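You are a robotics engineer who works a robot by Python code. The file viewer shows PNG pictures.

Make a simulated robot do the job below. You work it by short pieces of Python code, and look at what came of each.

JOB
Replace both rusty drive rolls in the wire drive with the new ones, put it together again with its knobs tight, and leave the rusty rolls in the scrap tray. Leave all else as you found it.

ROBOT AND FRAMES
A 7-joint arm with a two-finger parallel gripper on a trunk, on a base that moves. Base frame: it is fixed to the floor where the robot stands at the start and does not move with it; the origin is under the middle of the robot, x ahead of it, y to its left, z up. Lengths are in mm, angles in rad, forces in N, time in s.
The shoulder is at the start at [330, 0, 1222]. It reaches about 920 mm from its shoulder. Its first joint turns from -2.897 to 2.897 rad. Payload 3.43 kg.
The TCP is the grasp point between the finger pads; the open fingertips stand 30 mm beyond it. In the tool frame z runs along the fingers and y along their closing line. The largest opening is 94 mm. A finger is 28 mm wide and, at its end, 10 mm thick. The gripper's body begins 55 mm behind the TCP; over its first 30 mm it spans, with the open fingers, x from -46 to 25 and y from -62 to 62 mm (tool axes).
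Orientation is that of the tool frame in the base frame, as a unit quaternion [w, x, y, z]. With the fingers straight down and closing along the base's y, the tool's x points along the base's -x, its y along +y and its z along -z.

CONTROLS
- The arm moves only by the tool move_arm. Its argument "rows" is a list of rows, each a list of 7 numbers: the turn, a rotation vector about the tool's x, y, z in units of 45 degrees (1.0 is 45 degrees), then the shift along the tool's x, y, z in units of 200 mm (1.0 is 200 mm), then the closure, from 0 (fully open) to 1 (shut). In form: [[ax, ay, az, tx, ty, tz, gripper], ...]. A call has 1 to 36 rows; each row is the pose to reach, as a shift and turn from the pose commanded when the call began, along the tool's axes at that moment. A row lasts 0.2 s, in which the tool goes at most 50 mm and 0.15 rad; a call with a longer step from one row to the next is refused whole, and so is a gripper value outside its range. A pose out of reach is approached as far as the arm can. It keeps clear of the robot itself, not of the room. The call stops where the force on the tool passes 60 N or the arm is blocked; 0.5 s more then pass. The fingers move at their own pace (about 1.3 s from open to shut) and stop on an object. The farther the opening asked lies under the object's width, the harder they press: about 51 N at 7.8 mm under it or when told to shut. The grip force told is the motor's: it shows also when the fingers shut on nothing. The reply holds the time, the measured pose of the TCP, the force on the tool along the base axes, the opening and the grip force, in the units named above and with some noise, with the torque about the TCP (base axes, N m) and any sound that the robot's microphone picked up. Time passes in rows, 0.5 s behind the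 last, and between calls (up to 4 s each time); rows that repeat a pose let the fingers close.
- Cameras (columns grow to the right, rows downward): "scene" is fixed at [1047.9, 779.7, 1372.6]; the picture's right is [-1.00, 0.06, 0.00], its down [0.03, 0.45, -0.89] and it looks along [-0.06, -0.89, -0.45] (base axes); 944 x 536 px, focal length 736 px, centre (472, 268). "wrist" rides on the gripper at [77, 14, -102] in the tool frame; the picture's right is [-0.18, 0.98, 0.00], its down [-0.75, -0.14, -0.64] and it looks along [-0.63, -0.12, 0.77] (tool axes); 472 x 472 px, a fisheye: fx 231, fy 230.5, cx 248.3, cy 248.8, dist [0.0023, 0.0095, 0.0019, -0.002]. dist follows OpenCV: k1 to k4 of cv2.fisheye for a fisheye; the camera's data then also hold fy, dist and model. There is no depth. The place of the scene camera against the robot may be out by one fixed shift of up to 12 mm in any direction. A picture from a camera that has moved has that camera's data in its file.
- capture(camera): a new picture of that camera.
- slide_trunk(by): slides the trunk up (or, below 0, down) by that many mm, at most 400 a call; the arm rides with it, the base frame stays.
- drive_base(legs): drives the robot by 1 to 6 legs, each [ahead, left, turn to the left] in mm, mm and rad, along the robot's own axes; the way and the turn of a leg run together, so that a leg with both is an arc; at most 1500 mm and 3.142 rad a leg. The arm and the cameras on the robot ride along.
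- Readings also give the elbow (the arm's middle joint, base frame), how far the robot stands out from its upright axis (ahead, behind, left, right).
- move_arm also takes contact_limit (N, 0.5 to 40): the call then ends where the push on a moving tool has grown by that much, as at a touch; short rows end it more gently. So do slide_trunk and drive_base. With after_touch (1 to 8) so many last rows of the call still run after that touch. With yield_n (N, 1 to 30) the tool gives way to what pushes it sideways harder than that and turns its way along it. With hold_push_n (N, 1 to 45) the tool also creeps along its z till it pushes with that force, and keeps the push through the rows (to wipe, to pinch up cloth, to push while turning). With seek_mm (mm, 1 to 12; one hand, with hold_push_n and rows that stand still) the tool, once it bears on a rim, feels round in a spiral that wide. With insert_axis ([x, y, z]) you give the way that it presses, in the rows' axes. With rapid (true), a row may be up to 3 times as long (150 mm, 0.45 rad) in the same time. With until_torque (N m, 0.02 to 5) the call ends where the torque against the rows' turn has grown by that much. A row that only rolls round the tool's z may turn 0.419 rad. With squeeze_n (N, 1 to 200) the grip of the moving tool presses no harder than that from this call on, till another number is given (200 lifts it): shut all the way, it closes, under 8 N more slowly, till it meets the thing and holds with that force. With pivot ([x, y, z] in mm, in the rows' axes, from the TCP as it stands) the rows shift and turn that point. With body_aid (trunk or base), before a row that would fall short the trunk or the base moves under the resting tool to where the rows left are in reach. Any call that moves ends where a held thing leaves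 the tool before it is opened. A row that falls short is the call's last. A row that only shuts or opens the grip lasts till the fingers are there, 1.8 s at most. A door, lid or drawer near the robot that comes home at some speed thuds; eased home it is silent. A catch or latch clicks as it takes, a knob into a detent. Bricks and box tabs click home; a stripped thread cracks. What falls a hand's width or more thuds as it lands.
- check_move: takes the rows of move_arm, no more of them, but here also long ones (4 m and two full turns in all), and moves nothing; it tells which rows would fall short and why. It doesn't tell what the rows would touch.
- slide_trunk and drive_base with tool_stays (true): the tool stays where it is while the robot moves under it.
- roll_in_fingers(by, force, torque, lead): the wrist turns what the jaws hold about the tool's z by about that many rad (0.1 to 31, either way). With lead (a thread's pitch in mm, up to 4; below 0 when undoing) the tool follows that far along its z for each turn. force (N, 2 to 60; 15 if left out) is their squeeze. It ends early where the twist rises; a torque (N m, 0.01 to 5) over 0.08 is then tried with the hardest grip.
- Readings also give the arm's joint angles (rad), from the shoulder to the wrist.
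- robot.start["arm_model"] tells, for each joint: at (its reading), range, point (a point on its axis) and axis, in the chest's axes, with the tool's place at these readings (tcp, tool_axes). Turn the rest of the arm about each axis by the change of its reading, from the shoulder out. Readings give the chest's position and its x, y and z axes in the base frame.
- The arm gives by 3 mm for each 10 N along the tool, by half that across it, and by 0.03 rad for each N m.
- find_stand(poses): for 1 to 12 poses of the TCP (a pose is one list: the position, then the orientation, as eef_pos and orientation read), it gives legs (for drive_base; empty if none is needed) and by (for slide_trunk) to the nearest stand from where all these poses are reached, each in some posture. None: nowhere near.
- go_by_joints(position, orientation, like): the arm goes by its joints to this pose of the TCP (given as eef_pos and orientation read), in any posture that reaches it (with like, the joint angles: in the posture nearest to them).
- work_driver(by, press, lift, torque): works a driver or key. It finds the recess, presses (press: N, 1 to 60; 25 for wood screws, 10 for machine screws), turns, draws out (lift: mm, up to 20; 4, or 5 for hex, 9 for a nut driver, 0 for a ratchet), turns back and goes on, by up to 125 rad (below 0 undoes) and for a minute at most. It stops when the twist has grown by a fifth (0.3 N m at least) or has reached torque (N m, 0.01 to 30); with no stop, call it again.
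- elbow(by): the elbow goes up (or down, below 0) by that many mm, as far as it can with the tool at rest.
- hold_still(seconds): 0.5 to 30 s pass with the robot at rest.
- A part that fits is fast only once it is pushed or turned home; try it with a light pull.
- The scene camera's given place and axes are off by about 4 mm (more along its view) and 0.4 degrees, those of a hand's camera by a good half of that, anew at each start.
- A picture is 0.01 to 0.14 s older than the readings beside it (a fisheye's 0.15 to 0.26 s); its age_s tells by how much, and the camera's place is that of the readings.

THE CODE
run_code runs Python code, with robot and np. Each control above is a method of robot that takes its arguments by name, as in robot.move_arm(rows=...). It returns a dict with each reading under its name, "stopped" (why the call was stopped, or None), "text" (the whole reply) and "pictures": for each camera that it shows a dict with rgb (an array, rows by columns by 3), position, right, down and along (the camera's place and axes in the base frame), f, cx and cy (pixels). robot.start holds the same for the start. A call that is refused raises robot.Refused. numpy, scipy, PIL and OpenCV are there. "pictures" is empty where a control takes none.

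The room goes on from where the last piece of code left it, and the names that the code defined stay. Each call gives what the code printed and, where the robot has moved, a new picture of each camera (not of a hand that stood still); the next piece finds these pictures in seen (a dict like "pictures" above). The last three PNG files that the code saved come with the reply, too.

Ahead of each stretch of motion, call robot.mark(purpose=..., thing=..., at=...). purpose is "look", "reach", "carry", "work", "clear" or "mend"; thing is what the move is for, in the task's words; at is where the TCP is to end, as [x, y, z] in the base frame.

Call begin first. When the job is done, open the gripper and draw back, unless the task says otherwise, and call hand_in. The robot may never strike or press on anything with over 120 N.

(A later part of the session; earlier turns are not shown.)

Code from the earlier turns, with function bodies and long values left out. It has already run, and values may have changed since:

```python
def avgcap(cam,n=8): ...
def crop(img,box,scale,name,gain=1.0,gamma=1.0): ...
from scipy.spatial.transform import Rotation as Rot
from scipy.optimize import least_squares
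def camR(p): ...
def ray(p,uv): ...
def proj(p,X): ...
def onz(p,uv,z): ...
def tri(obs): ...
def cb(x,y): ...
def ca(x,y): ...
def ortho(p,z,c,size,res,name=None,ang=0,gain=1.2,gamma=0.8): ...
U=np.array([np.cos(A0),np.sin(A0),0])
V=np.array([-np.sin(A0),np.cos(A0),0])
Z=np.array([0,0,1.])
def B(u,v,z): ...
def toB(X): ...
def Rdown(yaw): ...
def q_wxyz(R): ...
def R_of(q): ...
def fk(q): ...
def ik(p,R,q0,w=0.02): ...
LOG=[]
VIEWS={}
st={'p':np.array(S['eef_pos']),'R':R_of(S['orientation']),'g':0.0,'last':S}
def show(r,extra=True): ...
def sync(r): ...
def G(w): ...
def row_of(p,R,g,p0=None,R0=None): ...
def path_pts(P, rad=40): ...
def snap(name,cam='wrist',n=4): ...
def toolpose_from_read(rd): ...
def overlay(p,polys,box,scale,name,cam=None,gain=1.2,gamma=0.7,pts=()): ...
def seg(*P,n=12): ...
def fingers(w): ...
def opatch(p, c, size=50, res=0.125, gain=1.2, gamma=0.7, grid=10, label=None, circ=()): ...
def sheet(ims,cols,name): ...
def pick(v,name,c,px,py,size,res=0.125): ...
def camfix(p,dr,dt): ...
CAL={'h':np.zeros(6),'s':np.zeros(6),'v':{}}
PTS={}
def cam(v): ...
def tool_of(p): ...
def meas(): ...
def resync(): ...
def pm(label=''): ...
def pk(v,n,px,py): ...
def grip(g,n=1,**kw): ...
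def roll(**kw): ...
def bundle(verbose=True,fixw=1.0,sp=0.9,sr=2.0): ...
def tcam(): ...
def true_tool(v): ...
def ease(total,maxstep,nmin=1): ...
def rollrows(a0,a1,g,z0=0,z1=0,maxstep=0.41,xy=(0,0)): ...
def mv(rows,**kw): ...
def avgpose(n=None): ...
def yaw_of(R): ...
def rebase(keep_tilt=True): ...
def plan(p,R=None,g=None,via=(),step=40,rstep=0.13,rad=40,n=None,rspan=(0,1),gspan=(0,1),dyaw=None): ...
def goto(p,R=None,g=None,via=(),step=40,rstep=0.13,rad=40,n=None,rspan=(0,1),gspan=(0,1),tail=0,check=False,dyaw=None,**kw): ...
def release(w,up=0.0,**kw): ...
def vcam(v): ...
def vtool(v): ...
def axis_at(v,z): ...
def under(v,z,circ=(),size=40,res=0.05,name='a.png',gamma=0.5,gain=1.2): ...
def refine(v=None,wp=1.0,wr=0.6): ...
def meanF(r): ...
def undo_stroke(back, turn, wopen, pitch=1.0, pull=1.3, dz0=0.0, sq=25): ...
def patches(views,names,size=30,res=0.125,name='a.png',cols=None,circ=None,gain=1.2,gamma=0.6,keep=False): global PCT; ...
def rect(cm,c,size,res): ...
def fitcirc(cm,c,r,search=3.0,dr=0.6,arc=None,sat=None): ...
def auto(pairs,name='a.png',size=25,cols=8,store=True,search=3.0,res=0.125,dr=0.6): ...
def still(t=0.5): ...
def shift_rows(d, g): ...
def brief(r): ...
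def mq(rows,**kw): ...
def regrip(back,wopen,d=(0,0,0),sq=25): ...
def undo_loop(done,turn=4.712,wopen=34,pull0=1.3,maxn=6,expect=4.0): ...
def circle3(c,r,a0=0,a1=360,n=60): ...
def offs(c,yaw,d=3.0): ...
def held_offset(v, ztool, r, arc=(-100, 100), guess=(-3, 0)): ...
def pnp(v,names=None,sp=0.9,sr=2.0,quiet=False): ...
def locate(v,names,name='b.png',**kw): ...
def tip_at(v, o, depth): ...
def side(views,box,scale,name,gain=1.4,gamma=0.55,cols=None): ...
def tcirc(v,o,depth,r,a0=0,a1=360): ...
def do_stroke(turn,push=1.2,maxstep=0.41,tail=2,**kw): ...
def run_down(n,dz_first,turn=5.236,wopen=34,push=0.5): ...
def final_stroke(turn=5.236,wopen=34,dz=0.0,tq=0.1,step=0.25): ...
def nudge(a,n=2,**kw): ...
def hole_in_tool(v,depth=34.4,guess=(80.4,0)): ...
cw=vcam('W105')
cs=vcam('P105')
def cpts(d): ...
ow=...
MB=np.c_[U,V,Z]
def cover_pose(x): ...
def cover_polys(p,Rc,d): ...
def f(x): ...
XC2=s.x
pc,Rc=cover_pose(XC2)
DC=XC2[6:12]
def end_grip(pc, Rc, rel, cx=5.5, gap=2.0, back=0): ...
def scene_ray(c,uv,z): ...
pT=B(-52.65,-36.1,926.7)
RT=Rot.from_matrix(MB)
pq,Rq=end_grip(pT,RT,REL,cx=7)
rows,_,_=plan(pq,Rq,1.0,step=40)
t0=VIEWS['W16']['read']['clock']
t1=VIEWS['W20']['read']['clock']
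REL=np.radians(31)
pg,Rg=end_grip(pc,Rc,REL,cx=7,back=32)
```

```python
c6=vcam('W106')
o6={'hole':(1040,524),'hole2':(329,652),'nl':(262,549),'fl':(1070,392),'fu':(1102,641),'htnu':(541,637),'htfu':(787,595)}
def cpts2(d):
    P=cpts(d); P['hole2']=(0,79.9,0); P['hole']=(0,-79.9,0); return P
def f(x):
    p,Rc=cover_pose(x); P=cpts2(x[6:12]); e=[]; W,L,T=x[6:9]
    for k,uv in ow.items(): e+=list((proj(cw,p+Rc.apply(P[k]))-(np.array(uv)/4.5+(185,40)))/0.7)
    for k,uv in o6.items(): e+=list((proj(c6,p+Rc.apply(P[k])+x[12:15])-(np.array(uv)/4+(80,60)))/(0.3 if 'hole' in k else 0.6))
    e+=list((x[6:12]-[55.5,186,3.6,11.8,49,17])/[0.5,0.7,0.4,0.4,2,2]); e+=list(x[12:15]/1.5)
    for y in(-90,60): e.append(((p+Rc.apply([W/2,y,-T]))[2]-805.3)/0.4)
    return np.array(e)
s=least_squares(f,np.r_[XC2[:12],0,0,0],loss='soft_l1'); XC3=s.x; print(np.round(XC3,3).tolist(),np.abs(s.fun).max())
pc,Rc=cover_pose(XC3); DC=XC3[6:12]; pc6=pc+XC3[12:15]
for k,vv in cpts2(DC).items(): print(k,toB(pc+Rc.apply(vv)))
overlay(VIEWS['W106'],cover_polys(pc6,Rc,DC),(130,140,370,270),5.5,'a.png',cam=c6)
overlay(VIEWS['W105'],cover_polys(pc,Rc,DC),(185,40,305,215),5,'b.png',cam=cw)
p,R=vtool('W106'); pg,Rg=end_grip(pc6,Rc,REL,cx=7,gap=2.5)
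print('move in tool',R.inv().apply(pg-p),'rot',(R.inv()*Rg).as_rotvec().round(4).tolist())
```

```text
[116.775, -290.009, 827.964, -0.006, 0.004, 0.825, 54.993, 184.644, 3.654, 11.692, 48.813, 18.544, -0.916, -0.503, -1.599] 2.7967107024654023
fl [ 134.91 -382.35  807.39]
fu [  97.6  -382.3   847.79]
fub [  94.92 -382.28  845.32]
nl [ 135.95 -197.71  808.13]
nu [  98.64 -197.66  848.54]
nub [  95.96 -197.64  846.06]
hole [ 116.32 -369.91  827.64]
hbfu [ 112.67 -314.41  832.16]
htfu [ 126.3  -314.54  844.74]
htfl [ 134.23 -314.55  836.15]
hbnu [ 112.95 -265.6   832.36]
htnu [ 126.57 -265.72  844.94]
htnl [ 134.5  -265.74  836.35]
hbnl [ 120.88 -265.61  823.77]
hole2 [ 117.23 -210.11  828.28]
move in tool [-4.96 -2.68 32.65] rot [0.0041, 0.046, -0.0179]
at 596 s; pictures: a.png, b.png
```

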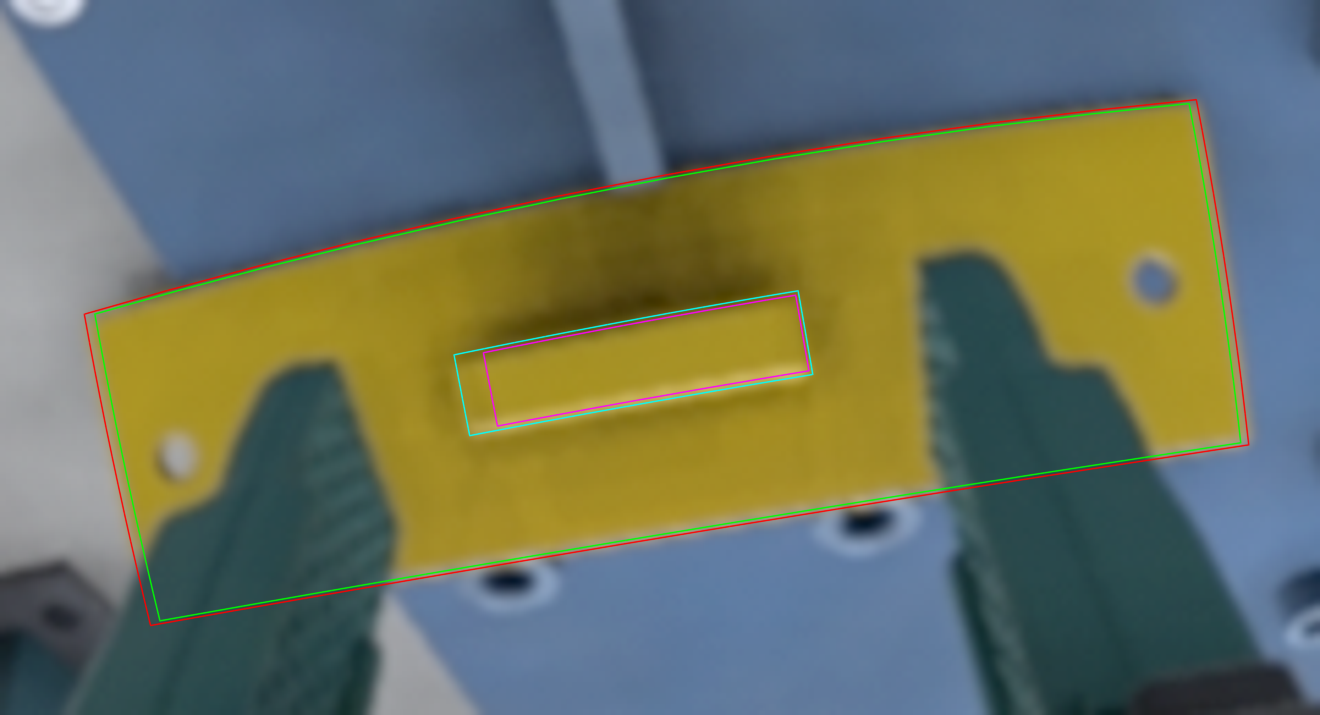

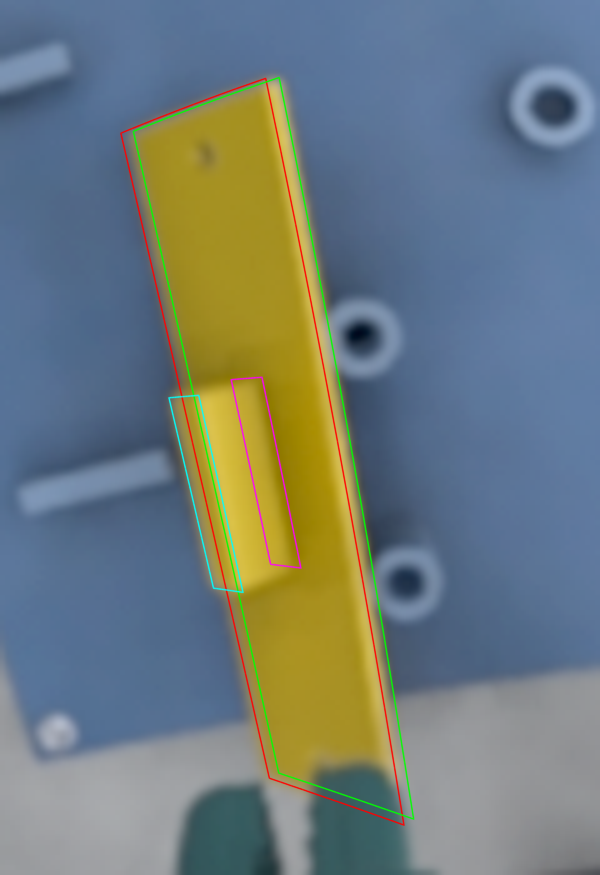

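```python
REL=np.radians(28.6)
p,R=vtool('W106'); pg,Rg=end_grip(pc6,Rc,REL,cx=6.5,gap=2.5)
d=pg-p; dR=Rg*R.inv(); print(R.inv().apply(d),dR.as_rotvec())
dl=R.inv().apply(d); dl[:2]*=0.85
tgt=st['p']+R.apply(dl)
Rt=Rot.from_rotvec(dR.as_rotvec()*0.8)*st['R']
r=goto(tgt,R=Rt,via=[st['p']+R.apply([dl[0],dl[1],12])],rad=6,step=6,contact_limit=3,g=G(60),gspan=(0,0.01),tail=2)
snap('W107',n=6)
overlay(VIEWS['W107'],cover_polys(pc,Rc,DC),(110,140,390,300),4.8,'a.png',cam=vcam('W107'))
p,R=vtool('W107'); pg,Rg=end_grip(pc,Rc,REL,cx=6.5,gap=2.5)
print('left in tool',R.inv().apply(pg-p),'rot',(R.inv()*Rg).as_rotvec().round(4).tolist())
```

```text
[-4.39 -2.69 32.83] [ 0.01 -0.01  0.02]
t=598.2 B=[ 137.14 -290.16  857.2 ] rot=[0.464, -0.208, 3.098] F=[-1.0, -0.1, -0.7] T=[0.02, -0.01, 0.0] w=60.6 gf=0.0 stop=None
    mean force: [-0.22, 0.13, -0.29]
    joint angles: [0.464, 1.447, 1.904, 0.843, 1.189, 1.454, -0.853]
    joints allow a turn about the tool's z of: [3.84, -2.269]
    err [ 2.22 -2.73 -0.71]
left in tool [ 0.18 -0.52 -0.6 ] rot [-0.0041, 0.0, 0.0066]
at 598 s; pictures: scene, wrist, a.png
```

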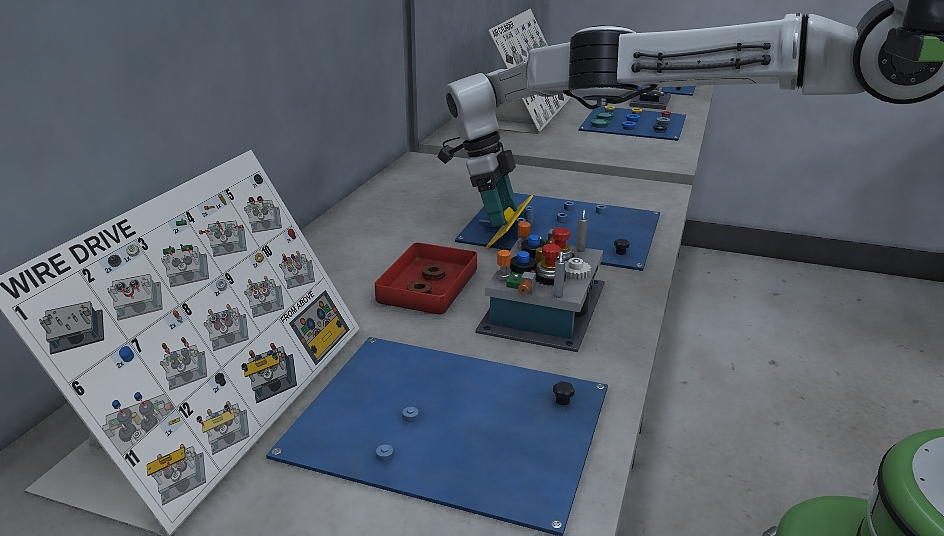

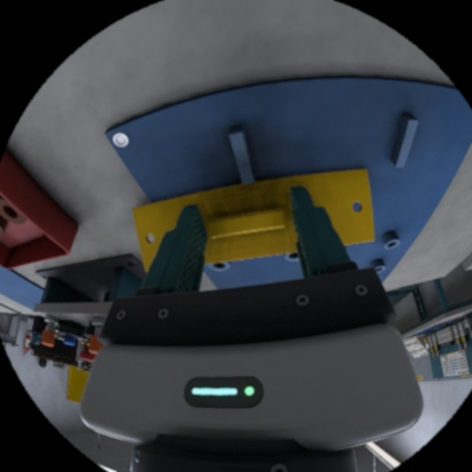

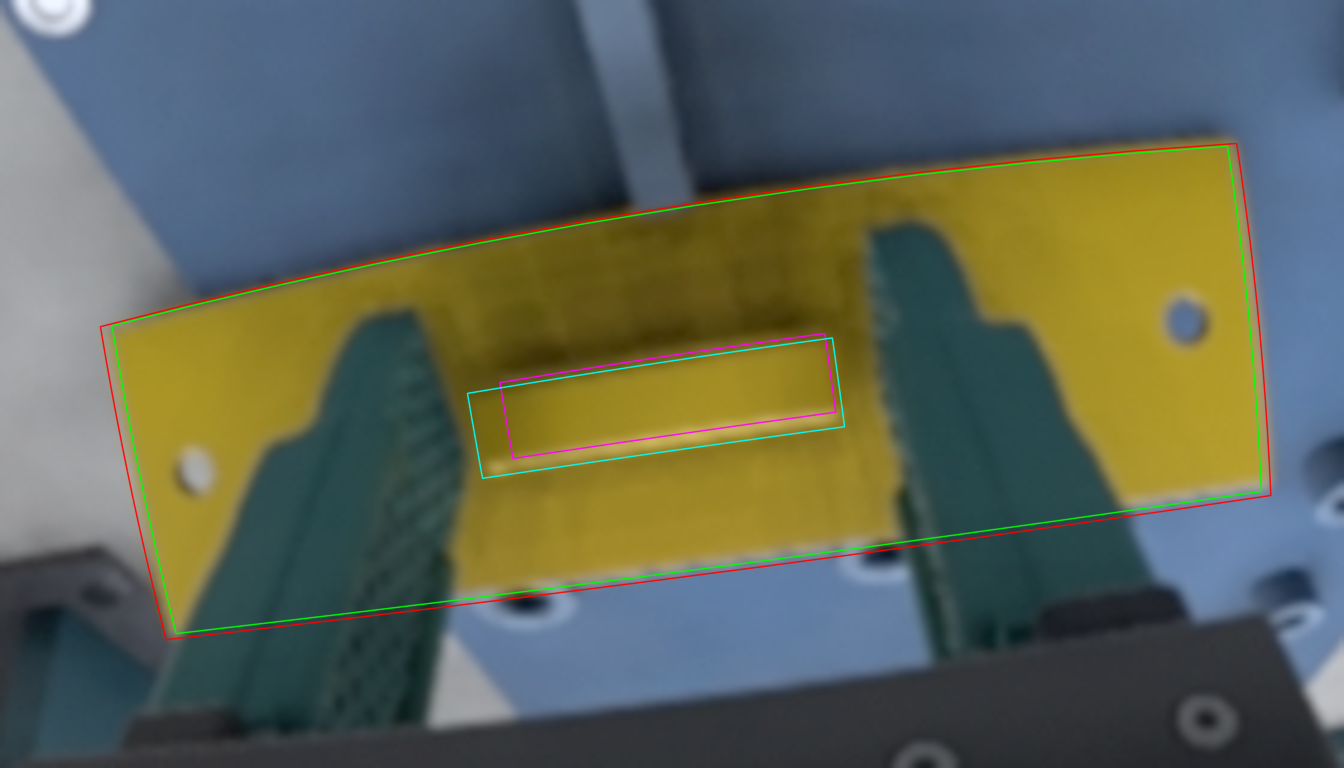

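```python
def fit_cover(v,obs,p0,R0,sroll=0.03):
    cm=vcam(v); P=cpts2(DC)
    def f(x):
        p=p0+x[:3]; Rc_=R0*Rot.from_rotvec(x[3:]); e=[]
        for k,uv in obs.items(): e+=list((proj(cm,p+Rc_.apply(P[k]))-np.array(uv))/(0.3 if 'hole' in k else 0.7))
        e+=[x[4]/sroll,x[3]/0.03]; return np.array(e)
    s=least_squares(f,np.zeros(6),loss='soft_l1'); print('fit',np.round(s.x,3).tolist(),np.abs(s.fun).max().round(1)); return p0+s.x[:3],R0*Rot.from_rotvec(s.x[3:])
sc=lambda d,k,o:{a:np.array(b)/k+o for a,b in d.items()}
p7,R7=fit_cover('W107',sc({'hole':(1187,321),'hole2':(196,470),'nl':(110,322),'fl':(1231,138),'fu':(1263,482)},4.8,(110,140)),pc,Rc)
p,R=vtool('W107'); pg,Rg=end_grip(p7,R7,REL,cx=6.5,gap=2.0); dl=R.inv().apply(pg-p); print('left in tool',dl,(R.inv()*Rg).as_rotvec().round(4).tolist())
dl=np.clip(dl*[0.7,0.7,0.8],-1.8,1.8)
row=[0,0,0]+list(dl/200)
r=mv([row+[G(60)],row+[1.0]],squeeze_n=45)
snap('W108',n=6)
overlay(VIEWS['W108'],cover_polys(p7,R7,DC),(110,140,390,300),4.8,'a.png',cam=vcam('W108'))
```

```text
fit [-1.219, -0.871, -1.79, 0.02, 0.004, 0.003] 1.7
left in tool [-0.09  1.5   1.82] [0.015, -0.0043, 0.0133]
t=599.5 B=[ 137.47 -289.91  856.1 ] rot=[-0.469, 0.203, -3.1] F=[2.1, 0.0, 3.3] T=[-0.01, -0.02, -0.02] w=49.1 gf=42.6 stop=None
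    joint angles: [0.464, 1.445, 1.904, 0.843, 1.189, 1.45, -0.855]
    joints allow a turn about the tool's z of: [3.84, -2.269]
at 600 s; pictures: scene, wrist, a.png
```

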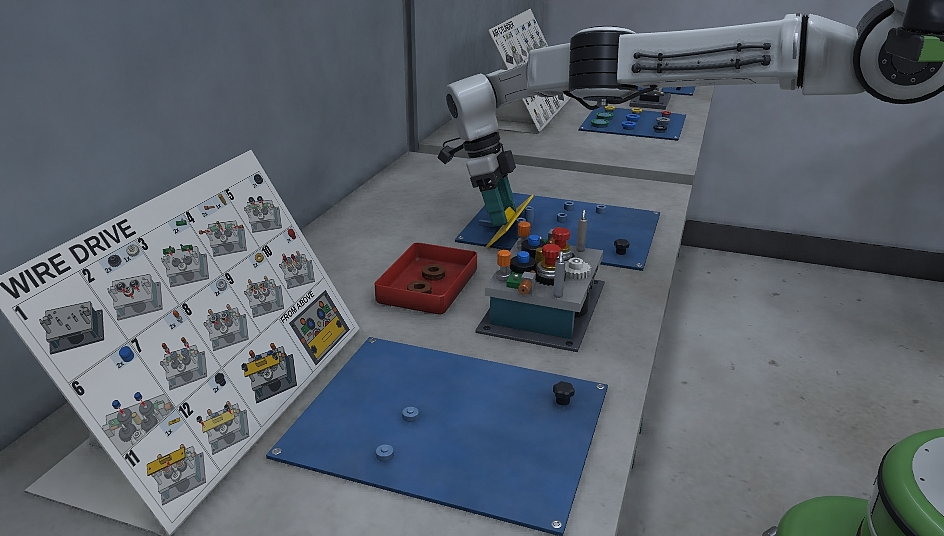

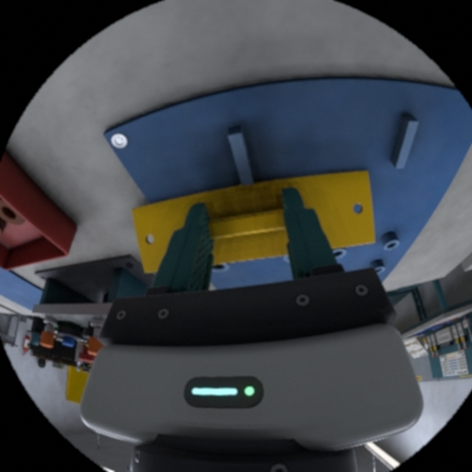

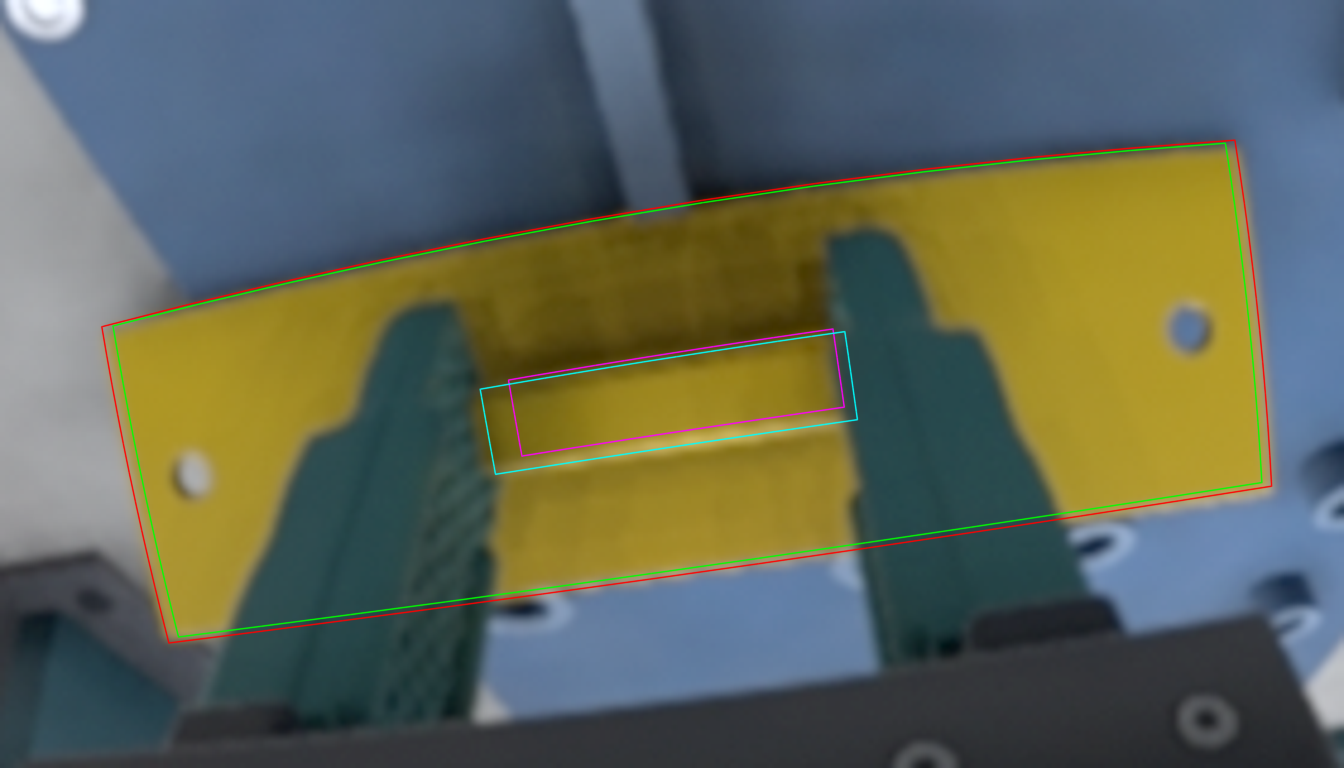

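```python
p8,R8=fit_cover('W108',sc({'hole':(1189,328),'hole2':(194,474),'nl':(108,323),'fl':(1232,148),'fu':(1270,492)},4.8,(110,140)),p7,R7,sroll=0.015)
p,R=vtool('W108'); HP=R.inv().apply(p8-p); HR=R.inv()*R8; print('cover in tool',HP,HR.as_rotvec())
def tool_for(pcov,Rcov): Rt=Rcov*HR.inv(); return pcov-Rt.apply(HP),Rt
refine('W108',wp=0.7,wr=0.5)
Rflat=Rot.from_matrix(MB)
# path of the cover's centre, turning about it on the way
c0=st['p']+st['R'].apply(HP); Rc0=st['R']*HR
D=path_pts([c0,c0+6*U+22*Z,B(150,-335,850),B(161.5,-347.6,838),B(161.5,-347.6,826)],12); s_=np.r_[0,np.cumsum(np.linalg.norm(np.diff(D,axis=0),axis=1))]
n=14; t=(np.arange(n)+0.5)/n; vv=np.sin(np.minimum(1,np.minimum(t,1-t)/0.22)*np.pi/2); fr=np.cumsum(vv)/vv.sum()
rv=(Rflat*Rc0.inv()).as_rotvec(); rows=[]; Ri=st['R'].inv()
for x in fr:
    q=np.array([np.interp(x*s_[-1],s_,D[:,k]) for k in range(3)]); xr=np.clip((x-0.1)/0.78,0,1)
    Rq=Rot.from_rotvec(rv*xr)*Rc0; pt,Rt=tool_for(q,Rq)
    rows.append(list((Ri*Rt).as_rotvec()/(np.pi/4))+list(Ri.apply(pt-st['p'])/200)+[1.0])
    print(toB(q),toB(q+Rq.apply([-27.5,0,-3.7]))[[0,2]],toB(q+Rq.apply([27.5,0,-3.7]))[[0,2]])
rows+=[rows[-1]]*3
print(robot.check_move(rows=rows)['text'])
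```

```text
fit [-0.599, -0.047, 0.0, 0.006, 0.009, -0.007] 1.2
cover in tool [-10.49   1.22  35.25] [-3.01 -0.03 -0.79]
[ 115.23 -291.03  828.52] [ 94.18 846.6 ] [130.75 805.52]
[ 116.81 -291.03  834.34] [ 95.77 852.42] [132.34 811.34]
[ 119.42 -291.74  842.18] [ 97.23 858.83] [136.43 820.25]
[ 123.95 -296.32  847.73] [100.32 862.27] [142.89 827.45]
[ 128.88 -303.36  848.85] [104.02 861.17] [149.6  830.39]
[ 133.71 -310.6   849.11] [107.83 859.11] [156.03 832.63]
[ 138.55 -317.85  849.38] [111.86 856.97] [162.28 835.  ]
[ 143.38 -325.09  849.64] [116.11 854.75] [168.33 837.5 ]
[ 148.36 -332.19  848.96] [120.73 851.56] [174.31 839.15]
[ 153.43 -338.64  846.13] [125.68 846.19] [180.17 838.74]
[ 158.14 -343.92  841.1 ] [130.5  838.62] [185.45 836.18]
[ 161.16 -347.23  834.18] [133.66 830.48] [188.66 830.48]
[ 161.5 -347.6  828.2] [134.  824.5] [189.  824.5]
[ 161.5 -347.6  826. ] [134.  822.3] [189.  822.3]
every row is in reach
at 600 s; pictures: scene, wrist
```

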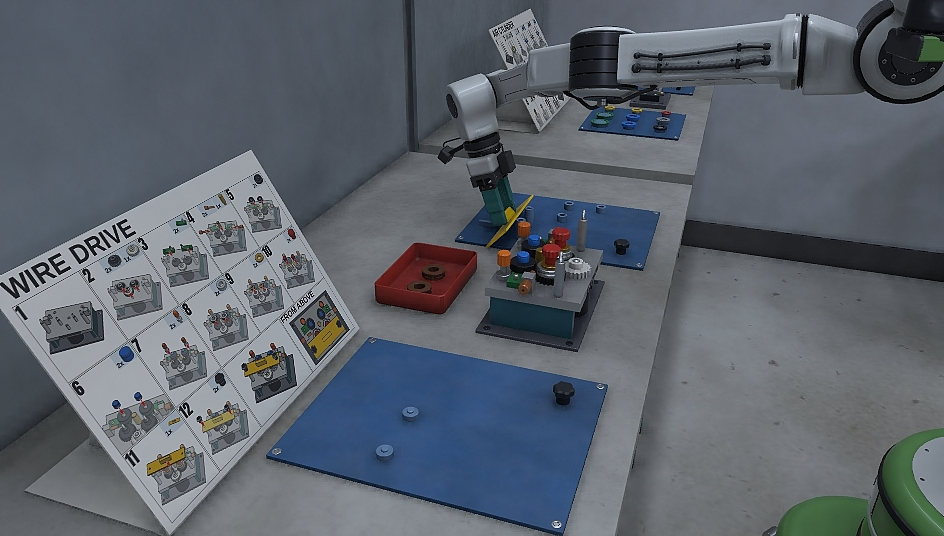

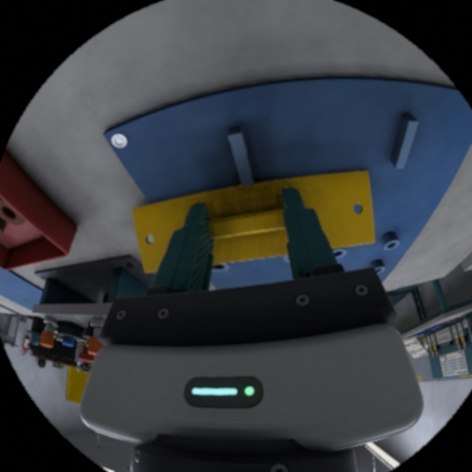

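```python
robot.mark(purpose='mend',thing='cover (lay it level on its rails)',at=tool_for(B(161.5,-347.6,817.7),Rflat)[0].tolist())
r=mv(rows)
snap('W109',n=6)
p,R=vtool('W109'); p9=p+R.apply(HP); R9=R*HR
print('cover at',toB(p9),(Rflat.inv()*R9).as_rotvec().round(4).tolist())
overlay(VIEWS['W109'],cover_polys(p9,R9,DC),(110,140,390,300),4.8,'a.png',cam=vcam('W109'))
```

```text
t=603.0 B=[ 153.41 -347.74  861.1 ] rot=[0.721, -0.349, -3.021] F=[-0.2, -0.2, -1.6] T=[-0.02, 0.02, 0.0] w=49.1 gf=43.1 stop=None
    mean force: [0.2, 0.06, -0.96]
    joint angles: [0.353, 1.593, 2.22, 1.567, 2.18, 0.965, -1.908]
    joints allow a turn about the tool's z of: [5.061, -1.745]
cover at [ 161.16 -350.51  825.26] [-0.0009, -0.0018, -0.0016]
at 603 s; pictures: scene, wrist, a.png
```

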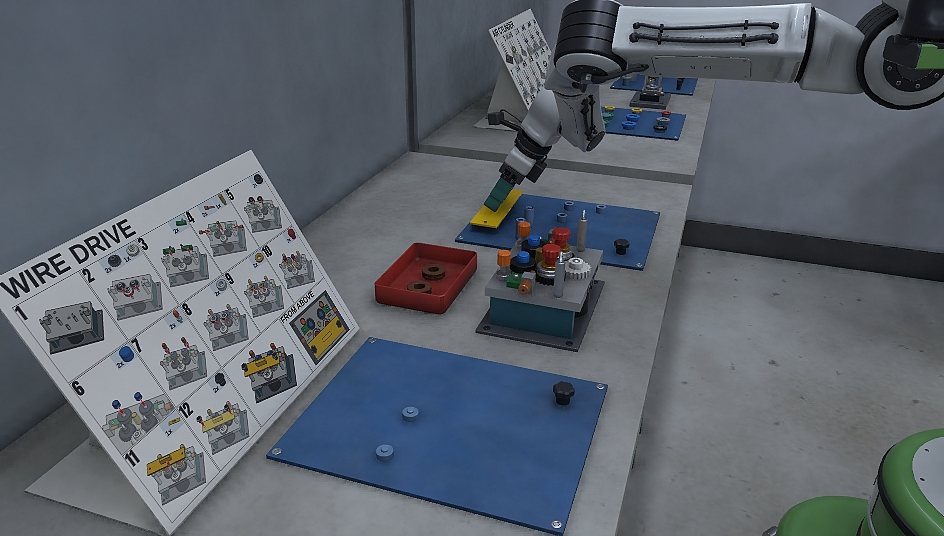

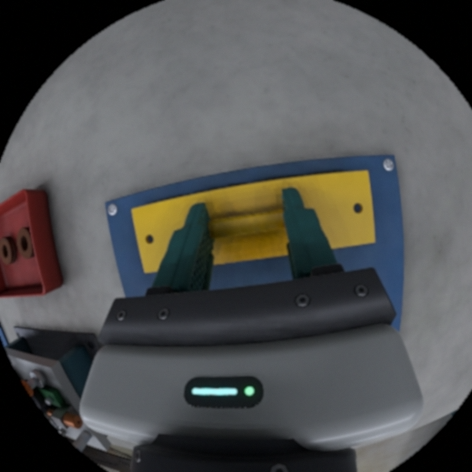

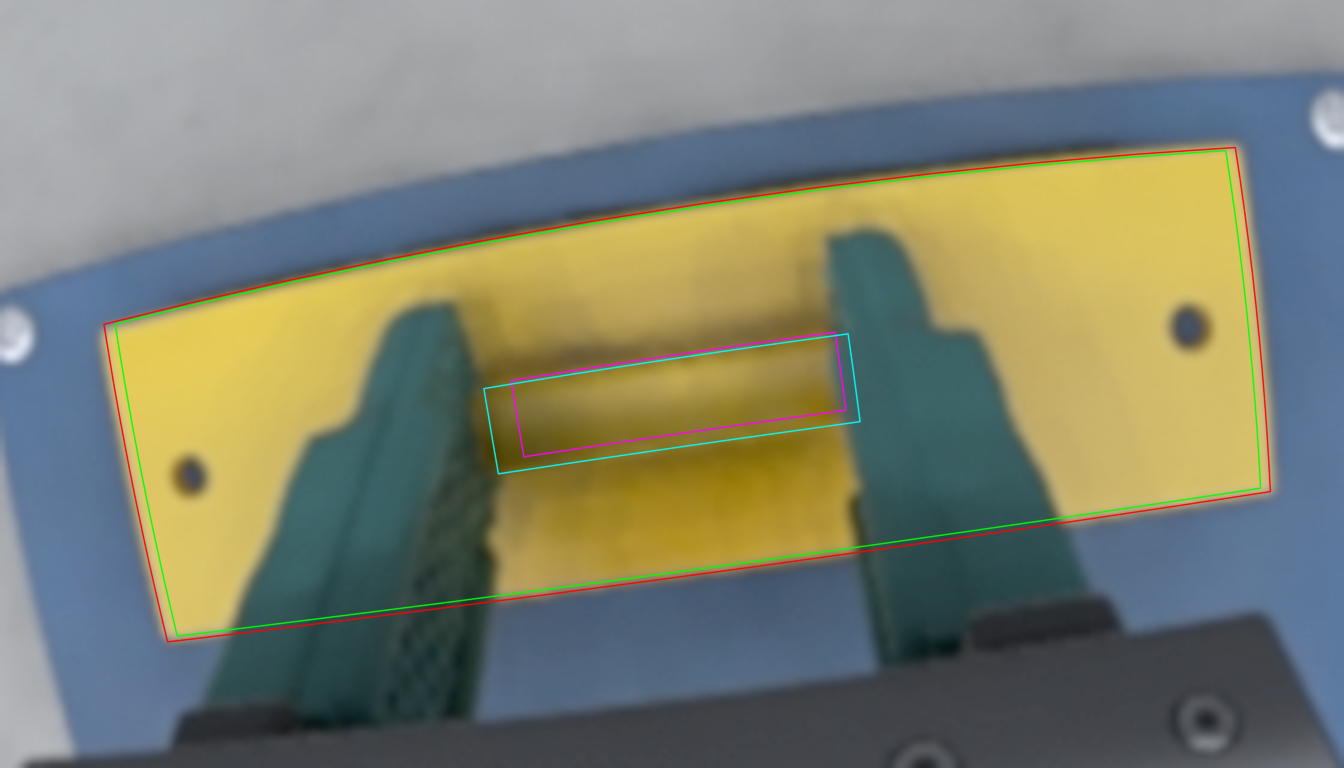

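```python
r=goto(st['p']+2*V-12*Z,step=3,contact_limit=3)
assert r['stopped']
release(60)
snap('W110',n=4)
c=toB(st['p'])
robot.mark(purpose='mend',thing='cover (grip it anew by its handle)',at=B(161.5,-348.5,850.5).tolist())
r=goto(B(161.5,-348.5,872),R=Rdown(np.pi/2),g=G(26),gspan=(0.35,0.36),via=[B(c[0]-3,c[1],893),B(161.5,-348.5,897)],rad=8,rspan=(0.3,0.9),rstep=0.14,tail=3)
snap('W111')
cm=vcam('W111'); hs=[]
for dv in (-80,80):
    cc,rr,sc_=fitcirc(cm,(161.5,-348.5+dv,817.7),3.2,search=4); hs.append(cc); print(cc,rr,sc_)
hs=np.array(hs); mid=hs.mean(0); print('mid',mid,'len',np.linalg.norm(hs[1]-hs[0]),'ang',np.arctan2(-(hs[1]-hs[0])[0],(hs[1]-hs[0])[1]),'axis',axis_at('W111',817.7), yaw_of(vtool('W111')[1]))
sheet([opatch(cm,c_,24,0.06,1.1,0.8,grid=5,circ=(3.6,)) for c_ in hs],2,'a.png')
```

```text
t=604.6 B=[ 152.54 -343.33  854.3 ] rot=[0.72, -0.348, -3.021] F=[-0.4, 0.1, -0.1] T=[0.05, -0.01, 0.0] w=49.1 gf=43.5 stop=stopped in row 6: the force on the tool changed by as much as was asked; the commanded pose now lies on the row's line, as far along as the tool got
    joint angles: [0.346, 1.581, 2.224, 1.564, 2.194, 0.962, -1.909]
    joints allow a turn about the tool's z of: [5.061, -1.745]
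    stopped in row 6: the force on the tool changed by as much as was asked; the commanded pose now lies on the row's line, as far along as the tool got
    err [-0.67 -0.91  4.36]
t=605.6 B=[ 152.83 -345.59  854.2 ] rot=[0.718, -0.348, -3.023] F=[-0.6, -0.2, 0.0] T=[0.01, 0.02, 0.02] w=59.9 gf=0.0 stop=None
    mean force: [0.17, -0.06, 0.09]
    joint angles: [0.349, 1.58, 2.224, 1.562, 2.194, 0.963, -1.909]
    joints allow a turn about the tool's z of: [5.061, -1.745]
t=610.7 B=[ 163.34 -351.28  871.5 ] rot=[-0.005, 0.008, 1.568] F=[0.3, 0.1, 0.7] T=[-0.02, 0.0, 0.0] w=26.2 gf=0.1 stop=None
    mean force: [-0.08, -0.15, 0.02]
    joint angles: [0.494, 1.564, 2.04, 1.065, 1.333, 1.155, 0.459]
    joints allow a turn about the tool's z of: [2.443, -3.665]
    err [ 0.96 -2.74 -0.29]
[ 159.92 -427.68  817.7 ] 3.0670237432394085 4.421325381270894
[ 160.5  -266.94  817.7 ] 2.800645003723555 2.1084280454791764
mid [ 160.21 -347.31  817.7 ] len 160.73932650882014 ang -0.003636286381510783 axis [ 162.33 -351.55  817.7 ] 1.5673564372280175
at 611 s; pictures: scene, wrist, a.png
```

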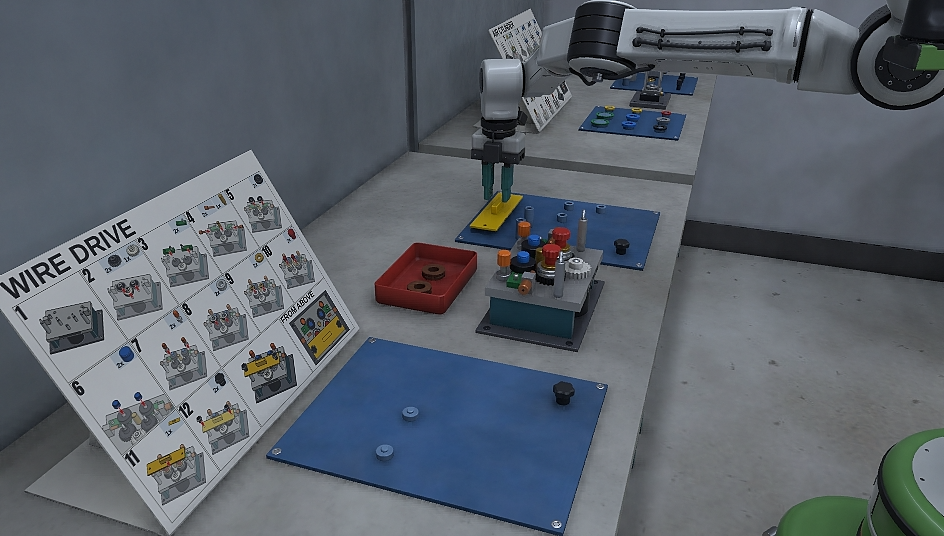

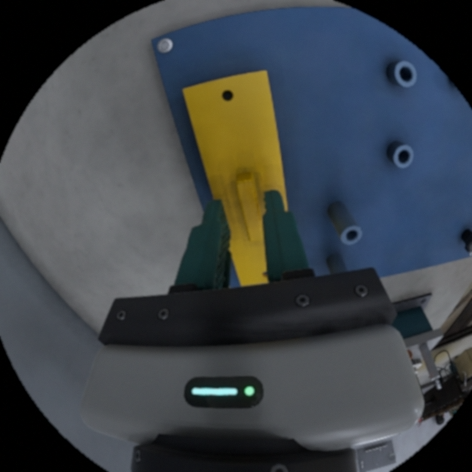

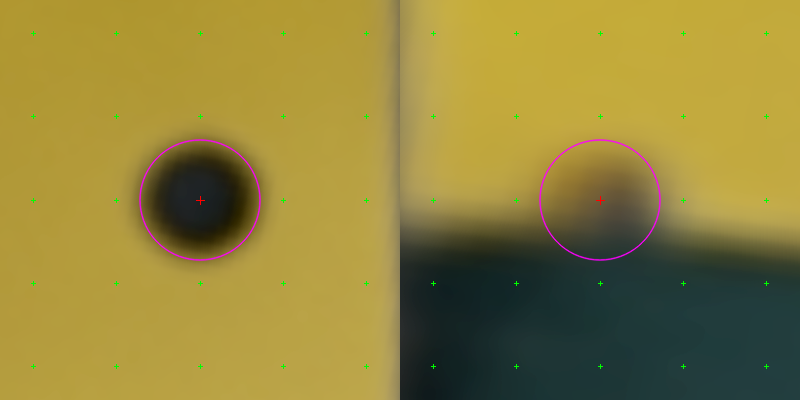

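```python
tgt=st['p']-1.9*U+3.1*V-21.8*Z
Rt=Rot.from_rotvec([0.003,-0.005,0.002])*st['R']
r=goto(tgt,R=Rt,step=7,tail=2,contact_limit=4)
snap('W112')
p,R=vtool('W112'); print(toB(p), hole_in_tool('W112',depth=p[2]-817.7))
```

```text
t=612.2 B=[ 160.92 -347.31  850.7 ] rot=[-0.003, -0.004, 1.568] F=[1.4, 0.3, 4.3] T=[0.0, 0.01, 0.01] w=26.4 gf=0.1 stop=None
    mean force: [0.34, 0.26, 3.19]
    joint angles: [0.501, 1.531, 2.059, 1.051, 1.356, 1.131, 0.454]
    joints allow a turn about the tool's z of: [2.443, -3.665]
    err [ 1.04 -1.16  0.19]
[ 160.64 -346.56  850.39] (array([79.94,  0.38, 32.69]), np.float64(3.1512459300327125))
at 612 s; pictures: scene, wrist
```

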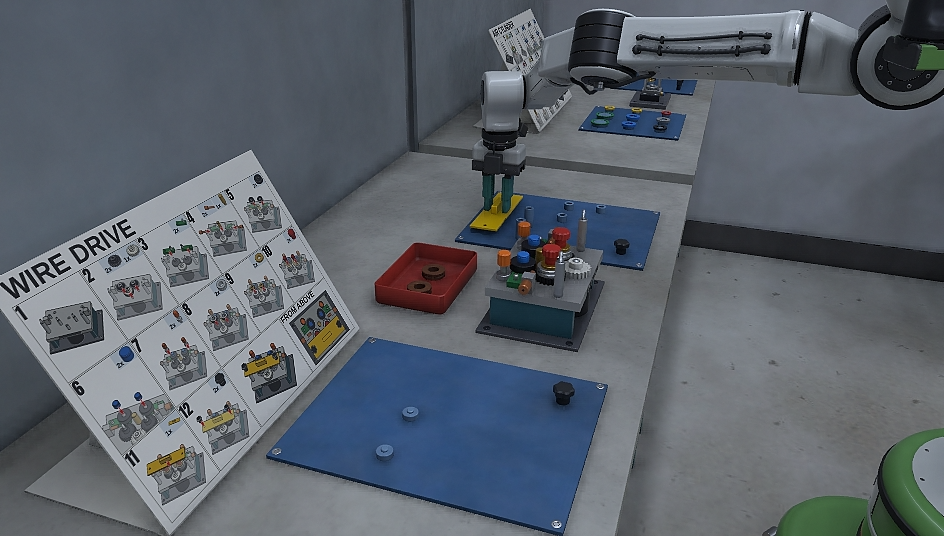

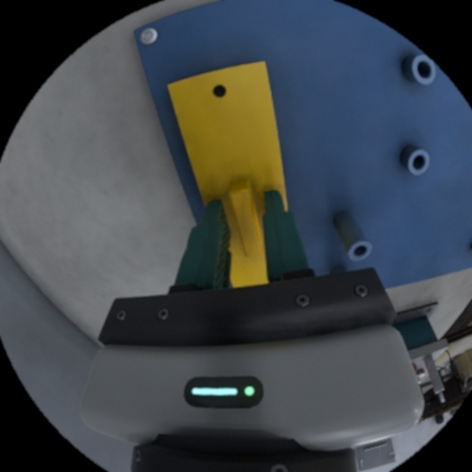

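```python
r=mv([[0,0,0,0,0,-1.2/200,G(26)],[0,0,0,0,0,-1.2/200,1.0]],squeeze_n=46)
assert 9.5<r['gripper_width']<13
snap('W113'); print(hole_in_tool('W113',depth=32.5))
refine('W113',wp=0.6,wr=0.5)
c=toB(st['p'])
robot.mark(purpose='carry',thing='cover',at=B(-52.6,-35.5,959).tolist())
r=goto(B(-52.6,-36.0,984),R=Rdown(np.pi/2),via=[B(c[0],c[1],905),B(112,-262,1004),B(-52.6,-36.0,1004)],rad=30,step=22,tail=3)
snap('W114',n=6); print(hole_in_tool('W114',depth=32.5))
side(['W18','W114'],(170,50,290,140),5,'a.png',gain=1.1,gamma=0.7)
```

```text
t=613.3 B=[ 159.62 -347.31  850.3 ] rot=[-0.003, -0.004, 1.568] F=[-0.2, -0.4, -0.3] T=[-0.01, 0.04, 0.0] w=10.6 gf=51.1 stop=None
    joint angles: [0.501, 1.532, 2.059, 1.052, 1.354, 1.133, 0.452]
    joints allow a turn about the tool's z of: [2.443, -3.665]
(array([79.93,  0.01, 32.5 ]), np.float64(3.1299629647010203))
t=618.8 B=[-53.24 -36.24 982.  ] rot=[0.0, 0.0, 1.565] F=[0.4, -0.4, -1.1] T=[-0.02, 0.01, 0.01] w=10.6 gf=51.3 stop=None
    mean force: [-0.25, -0.14, -1.36]
    joint angles: [-0.641, 1.847, 1.84, 2.44, 1.592, 1.189, 0.202]
    joints allow a turn about the tool's z of: [2.793, -3.142]
    err [-0.21 -0.14 -1.69]
(array([80.31, -0.51, 32.5 ]), np.float64(3.310199459872959))
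at 619 s; pictures: scene, wrist, a.png
```

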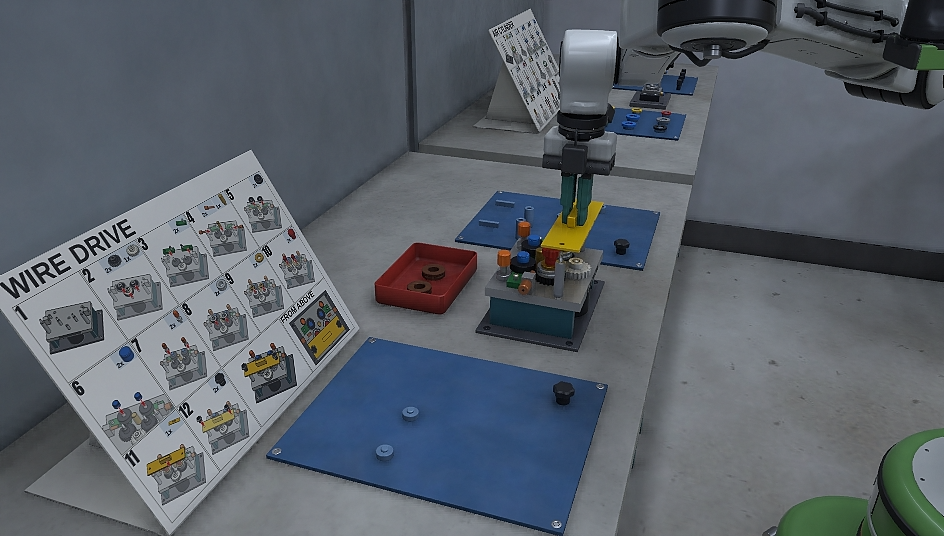

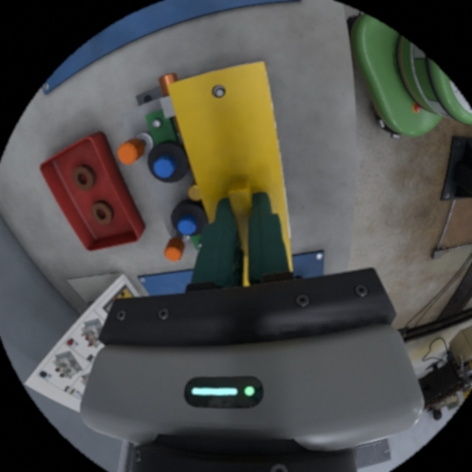

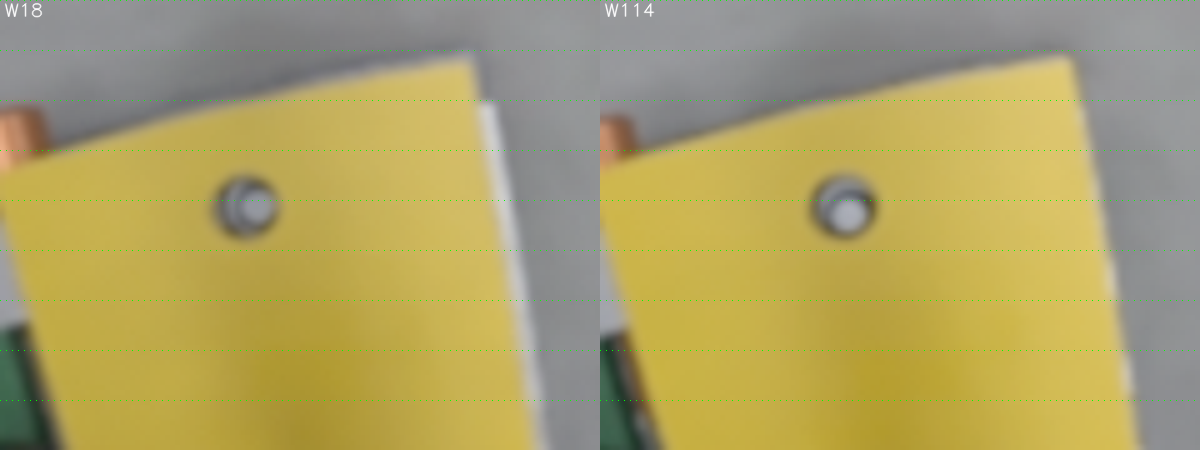

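```python
tp,R=locate('W114','blL blR orL orR n1',name='b.png')
for v in ['W16','W17','W18','W114']:
    if v!='W114' and v not in CAL['v']: print(v,'not calibrated')
    p,R=vtool(v); print(v,toB(p),(R*Rdown(np.pi/2).inv()).as_rotvec().round(4).tolist(), 'R hole',tip_at(v,(79.9,0),36),'L hole',tip_at(v,(-79.9,0),36))
cm=vcam('W114')
print('stud tip',fitcirc(cm,(-52.6,-116,939),2.0,search=2,dr=0.3))
print('stud tip18',fitcirc(vcam('W18'),(-52.6,-116,939),2.0,search=2,dr=0.3))
print('stud tip17',fitcirc(vcam('W17'),(-52.6,-116,939),2.0,search=2,dr=0.3))
polys=[tcirc('W114',(79.9,0),32.5,3.4),circle3((-52.6,-116,939),2),circle3((-52.6,-116,934),3)]
overlay(VIEWS['W114'],polys,(205,77,235,107),22,'a.png',cam=cm)
print(toB(PTS['pR']),toB(PTS['pL']))
```

```text
W114 TCP [-52.74 -37.2  982.76] [0.0018, -0.0011, 1.5661] res {'blL': 0.2, 'blR': 0.4, 'orL': 0.0, 'orR': 0.4, 'n1': 0.2}
W16 not calibrated
W16 [-52.63 -35.58 962.26] [-0.0004, 0.0035, -0.0057] R hole [ -53.2  -115.54  926.4 ] L hole [-52.29  44.26 926.12]
W17 not calibrated
W17 [-52.6  -35.99 959.93] [-0.0011, -0.0057, 0.0033] R hole [ -52.13 -115.85  923.84] L hole [-52.66  43.95 924.03]
W18 not calibrated
W18 [-53.2  -36.32 984.18] [-0.0045, -0.0059, 0.0031] R hole [ -52.69 -116.29  948.33] L hole [-53.18  43.51 948.03]
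W114 [-52.74 -37.2  982.76] [0.0019, 0.0004, -0.0047] R hole [ -53.16 -117.05  946.64] L hole [-52.4   42.75 946.89]
stud tip (array([ -52.18, -116.02,  939.  ]), np.float64(1.9241756803639753), np.float64(3.824470047220008))
stud tip18 (array([ -52.72, -116.09,  939.  ]), np.float64(1.8401481565213864), np.float64(3.1150154980284745))
stud tip17 (array([ -51.99, -115.86,  939.  ]), np.float64(2.031773859236342), np.float64(3.7568005806126648))
[ -52.6 -116.   923.5] [-52.6  44.  923.5]
at 619 s; pictures: b.png, a.png
```

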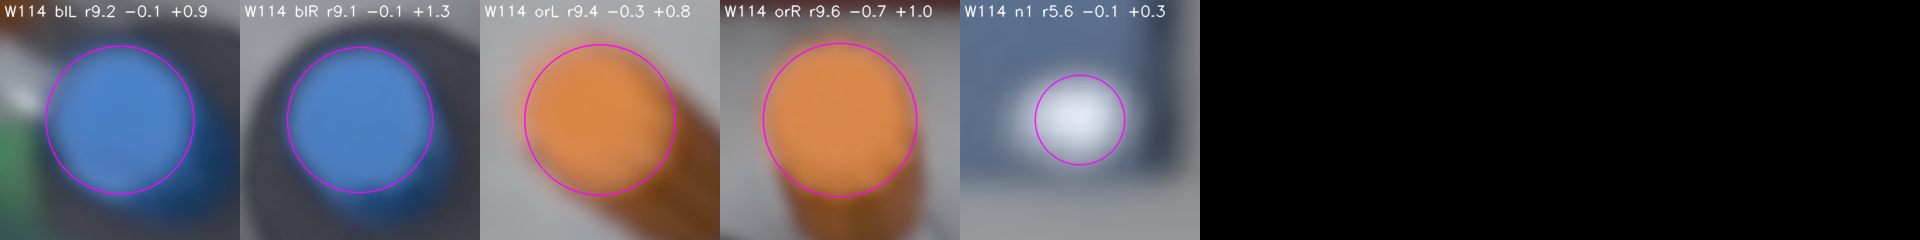

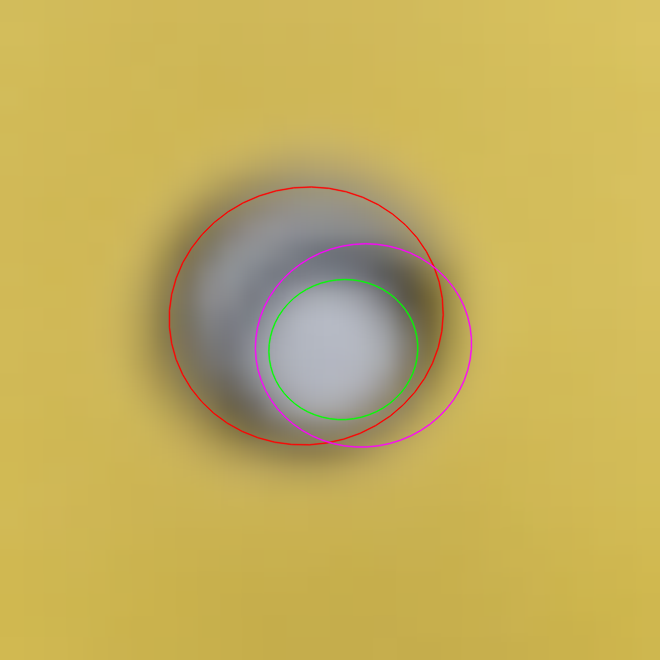

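```python
p0=st['p'].copy(); d=0.4*U+0.9*V
Rt=Rot.from_rotvec([-0.001,0,0.0055])*st['R']
r=goto(p0+d-26.5*Z,R=Rt,via=[p0+d-3*Z],rad=1.5,rspan=(0,0.15),step=3.5,contact_limit=4)
snap('W115',n=6)
side(['W17','W115'],(140,50,300,260),3.5,'a.png',gain=1.1,gamma=0.7)
```

```text
t=621.3 B=[-53.23 -34.72 960.8 ] rot=[-0.005, 0.008, 1.575] F=[-0.5, 0.1, -0.3] T=[-0.03, -0.03, 0.05] w=10.6 gf=51.3 stop=stopped in row 10: the force on the tool changed by as much as was asked; the commanded pose now lies on the row's line, as far along as the tool got
    joint angles: [-0.637, 1.805, 1.899, 2.431, 1.665, 1.173, 0.183]
    joints allow a turn about the tool's z of: [2.793, -3.142]
    stopped in row 10: the force on the tool changed by as much as was asked; the commanded pose now lies on the row's line, as far along as the tool got
    err [-0.38  0.11  2.75]
at 621 s; pictures: scene, wrist, a.png
```

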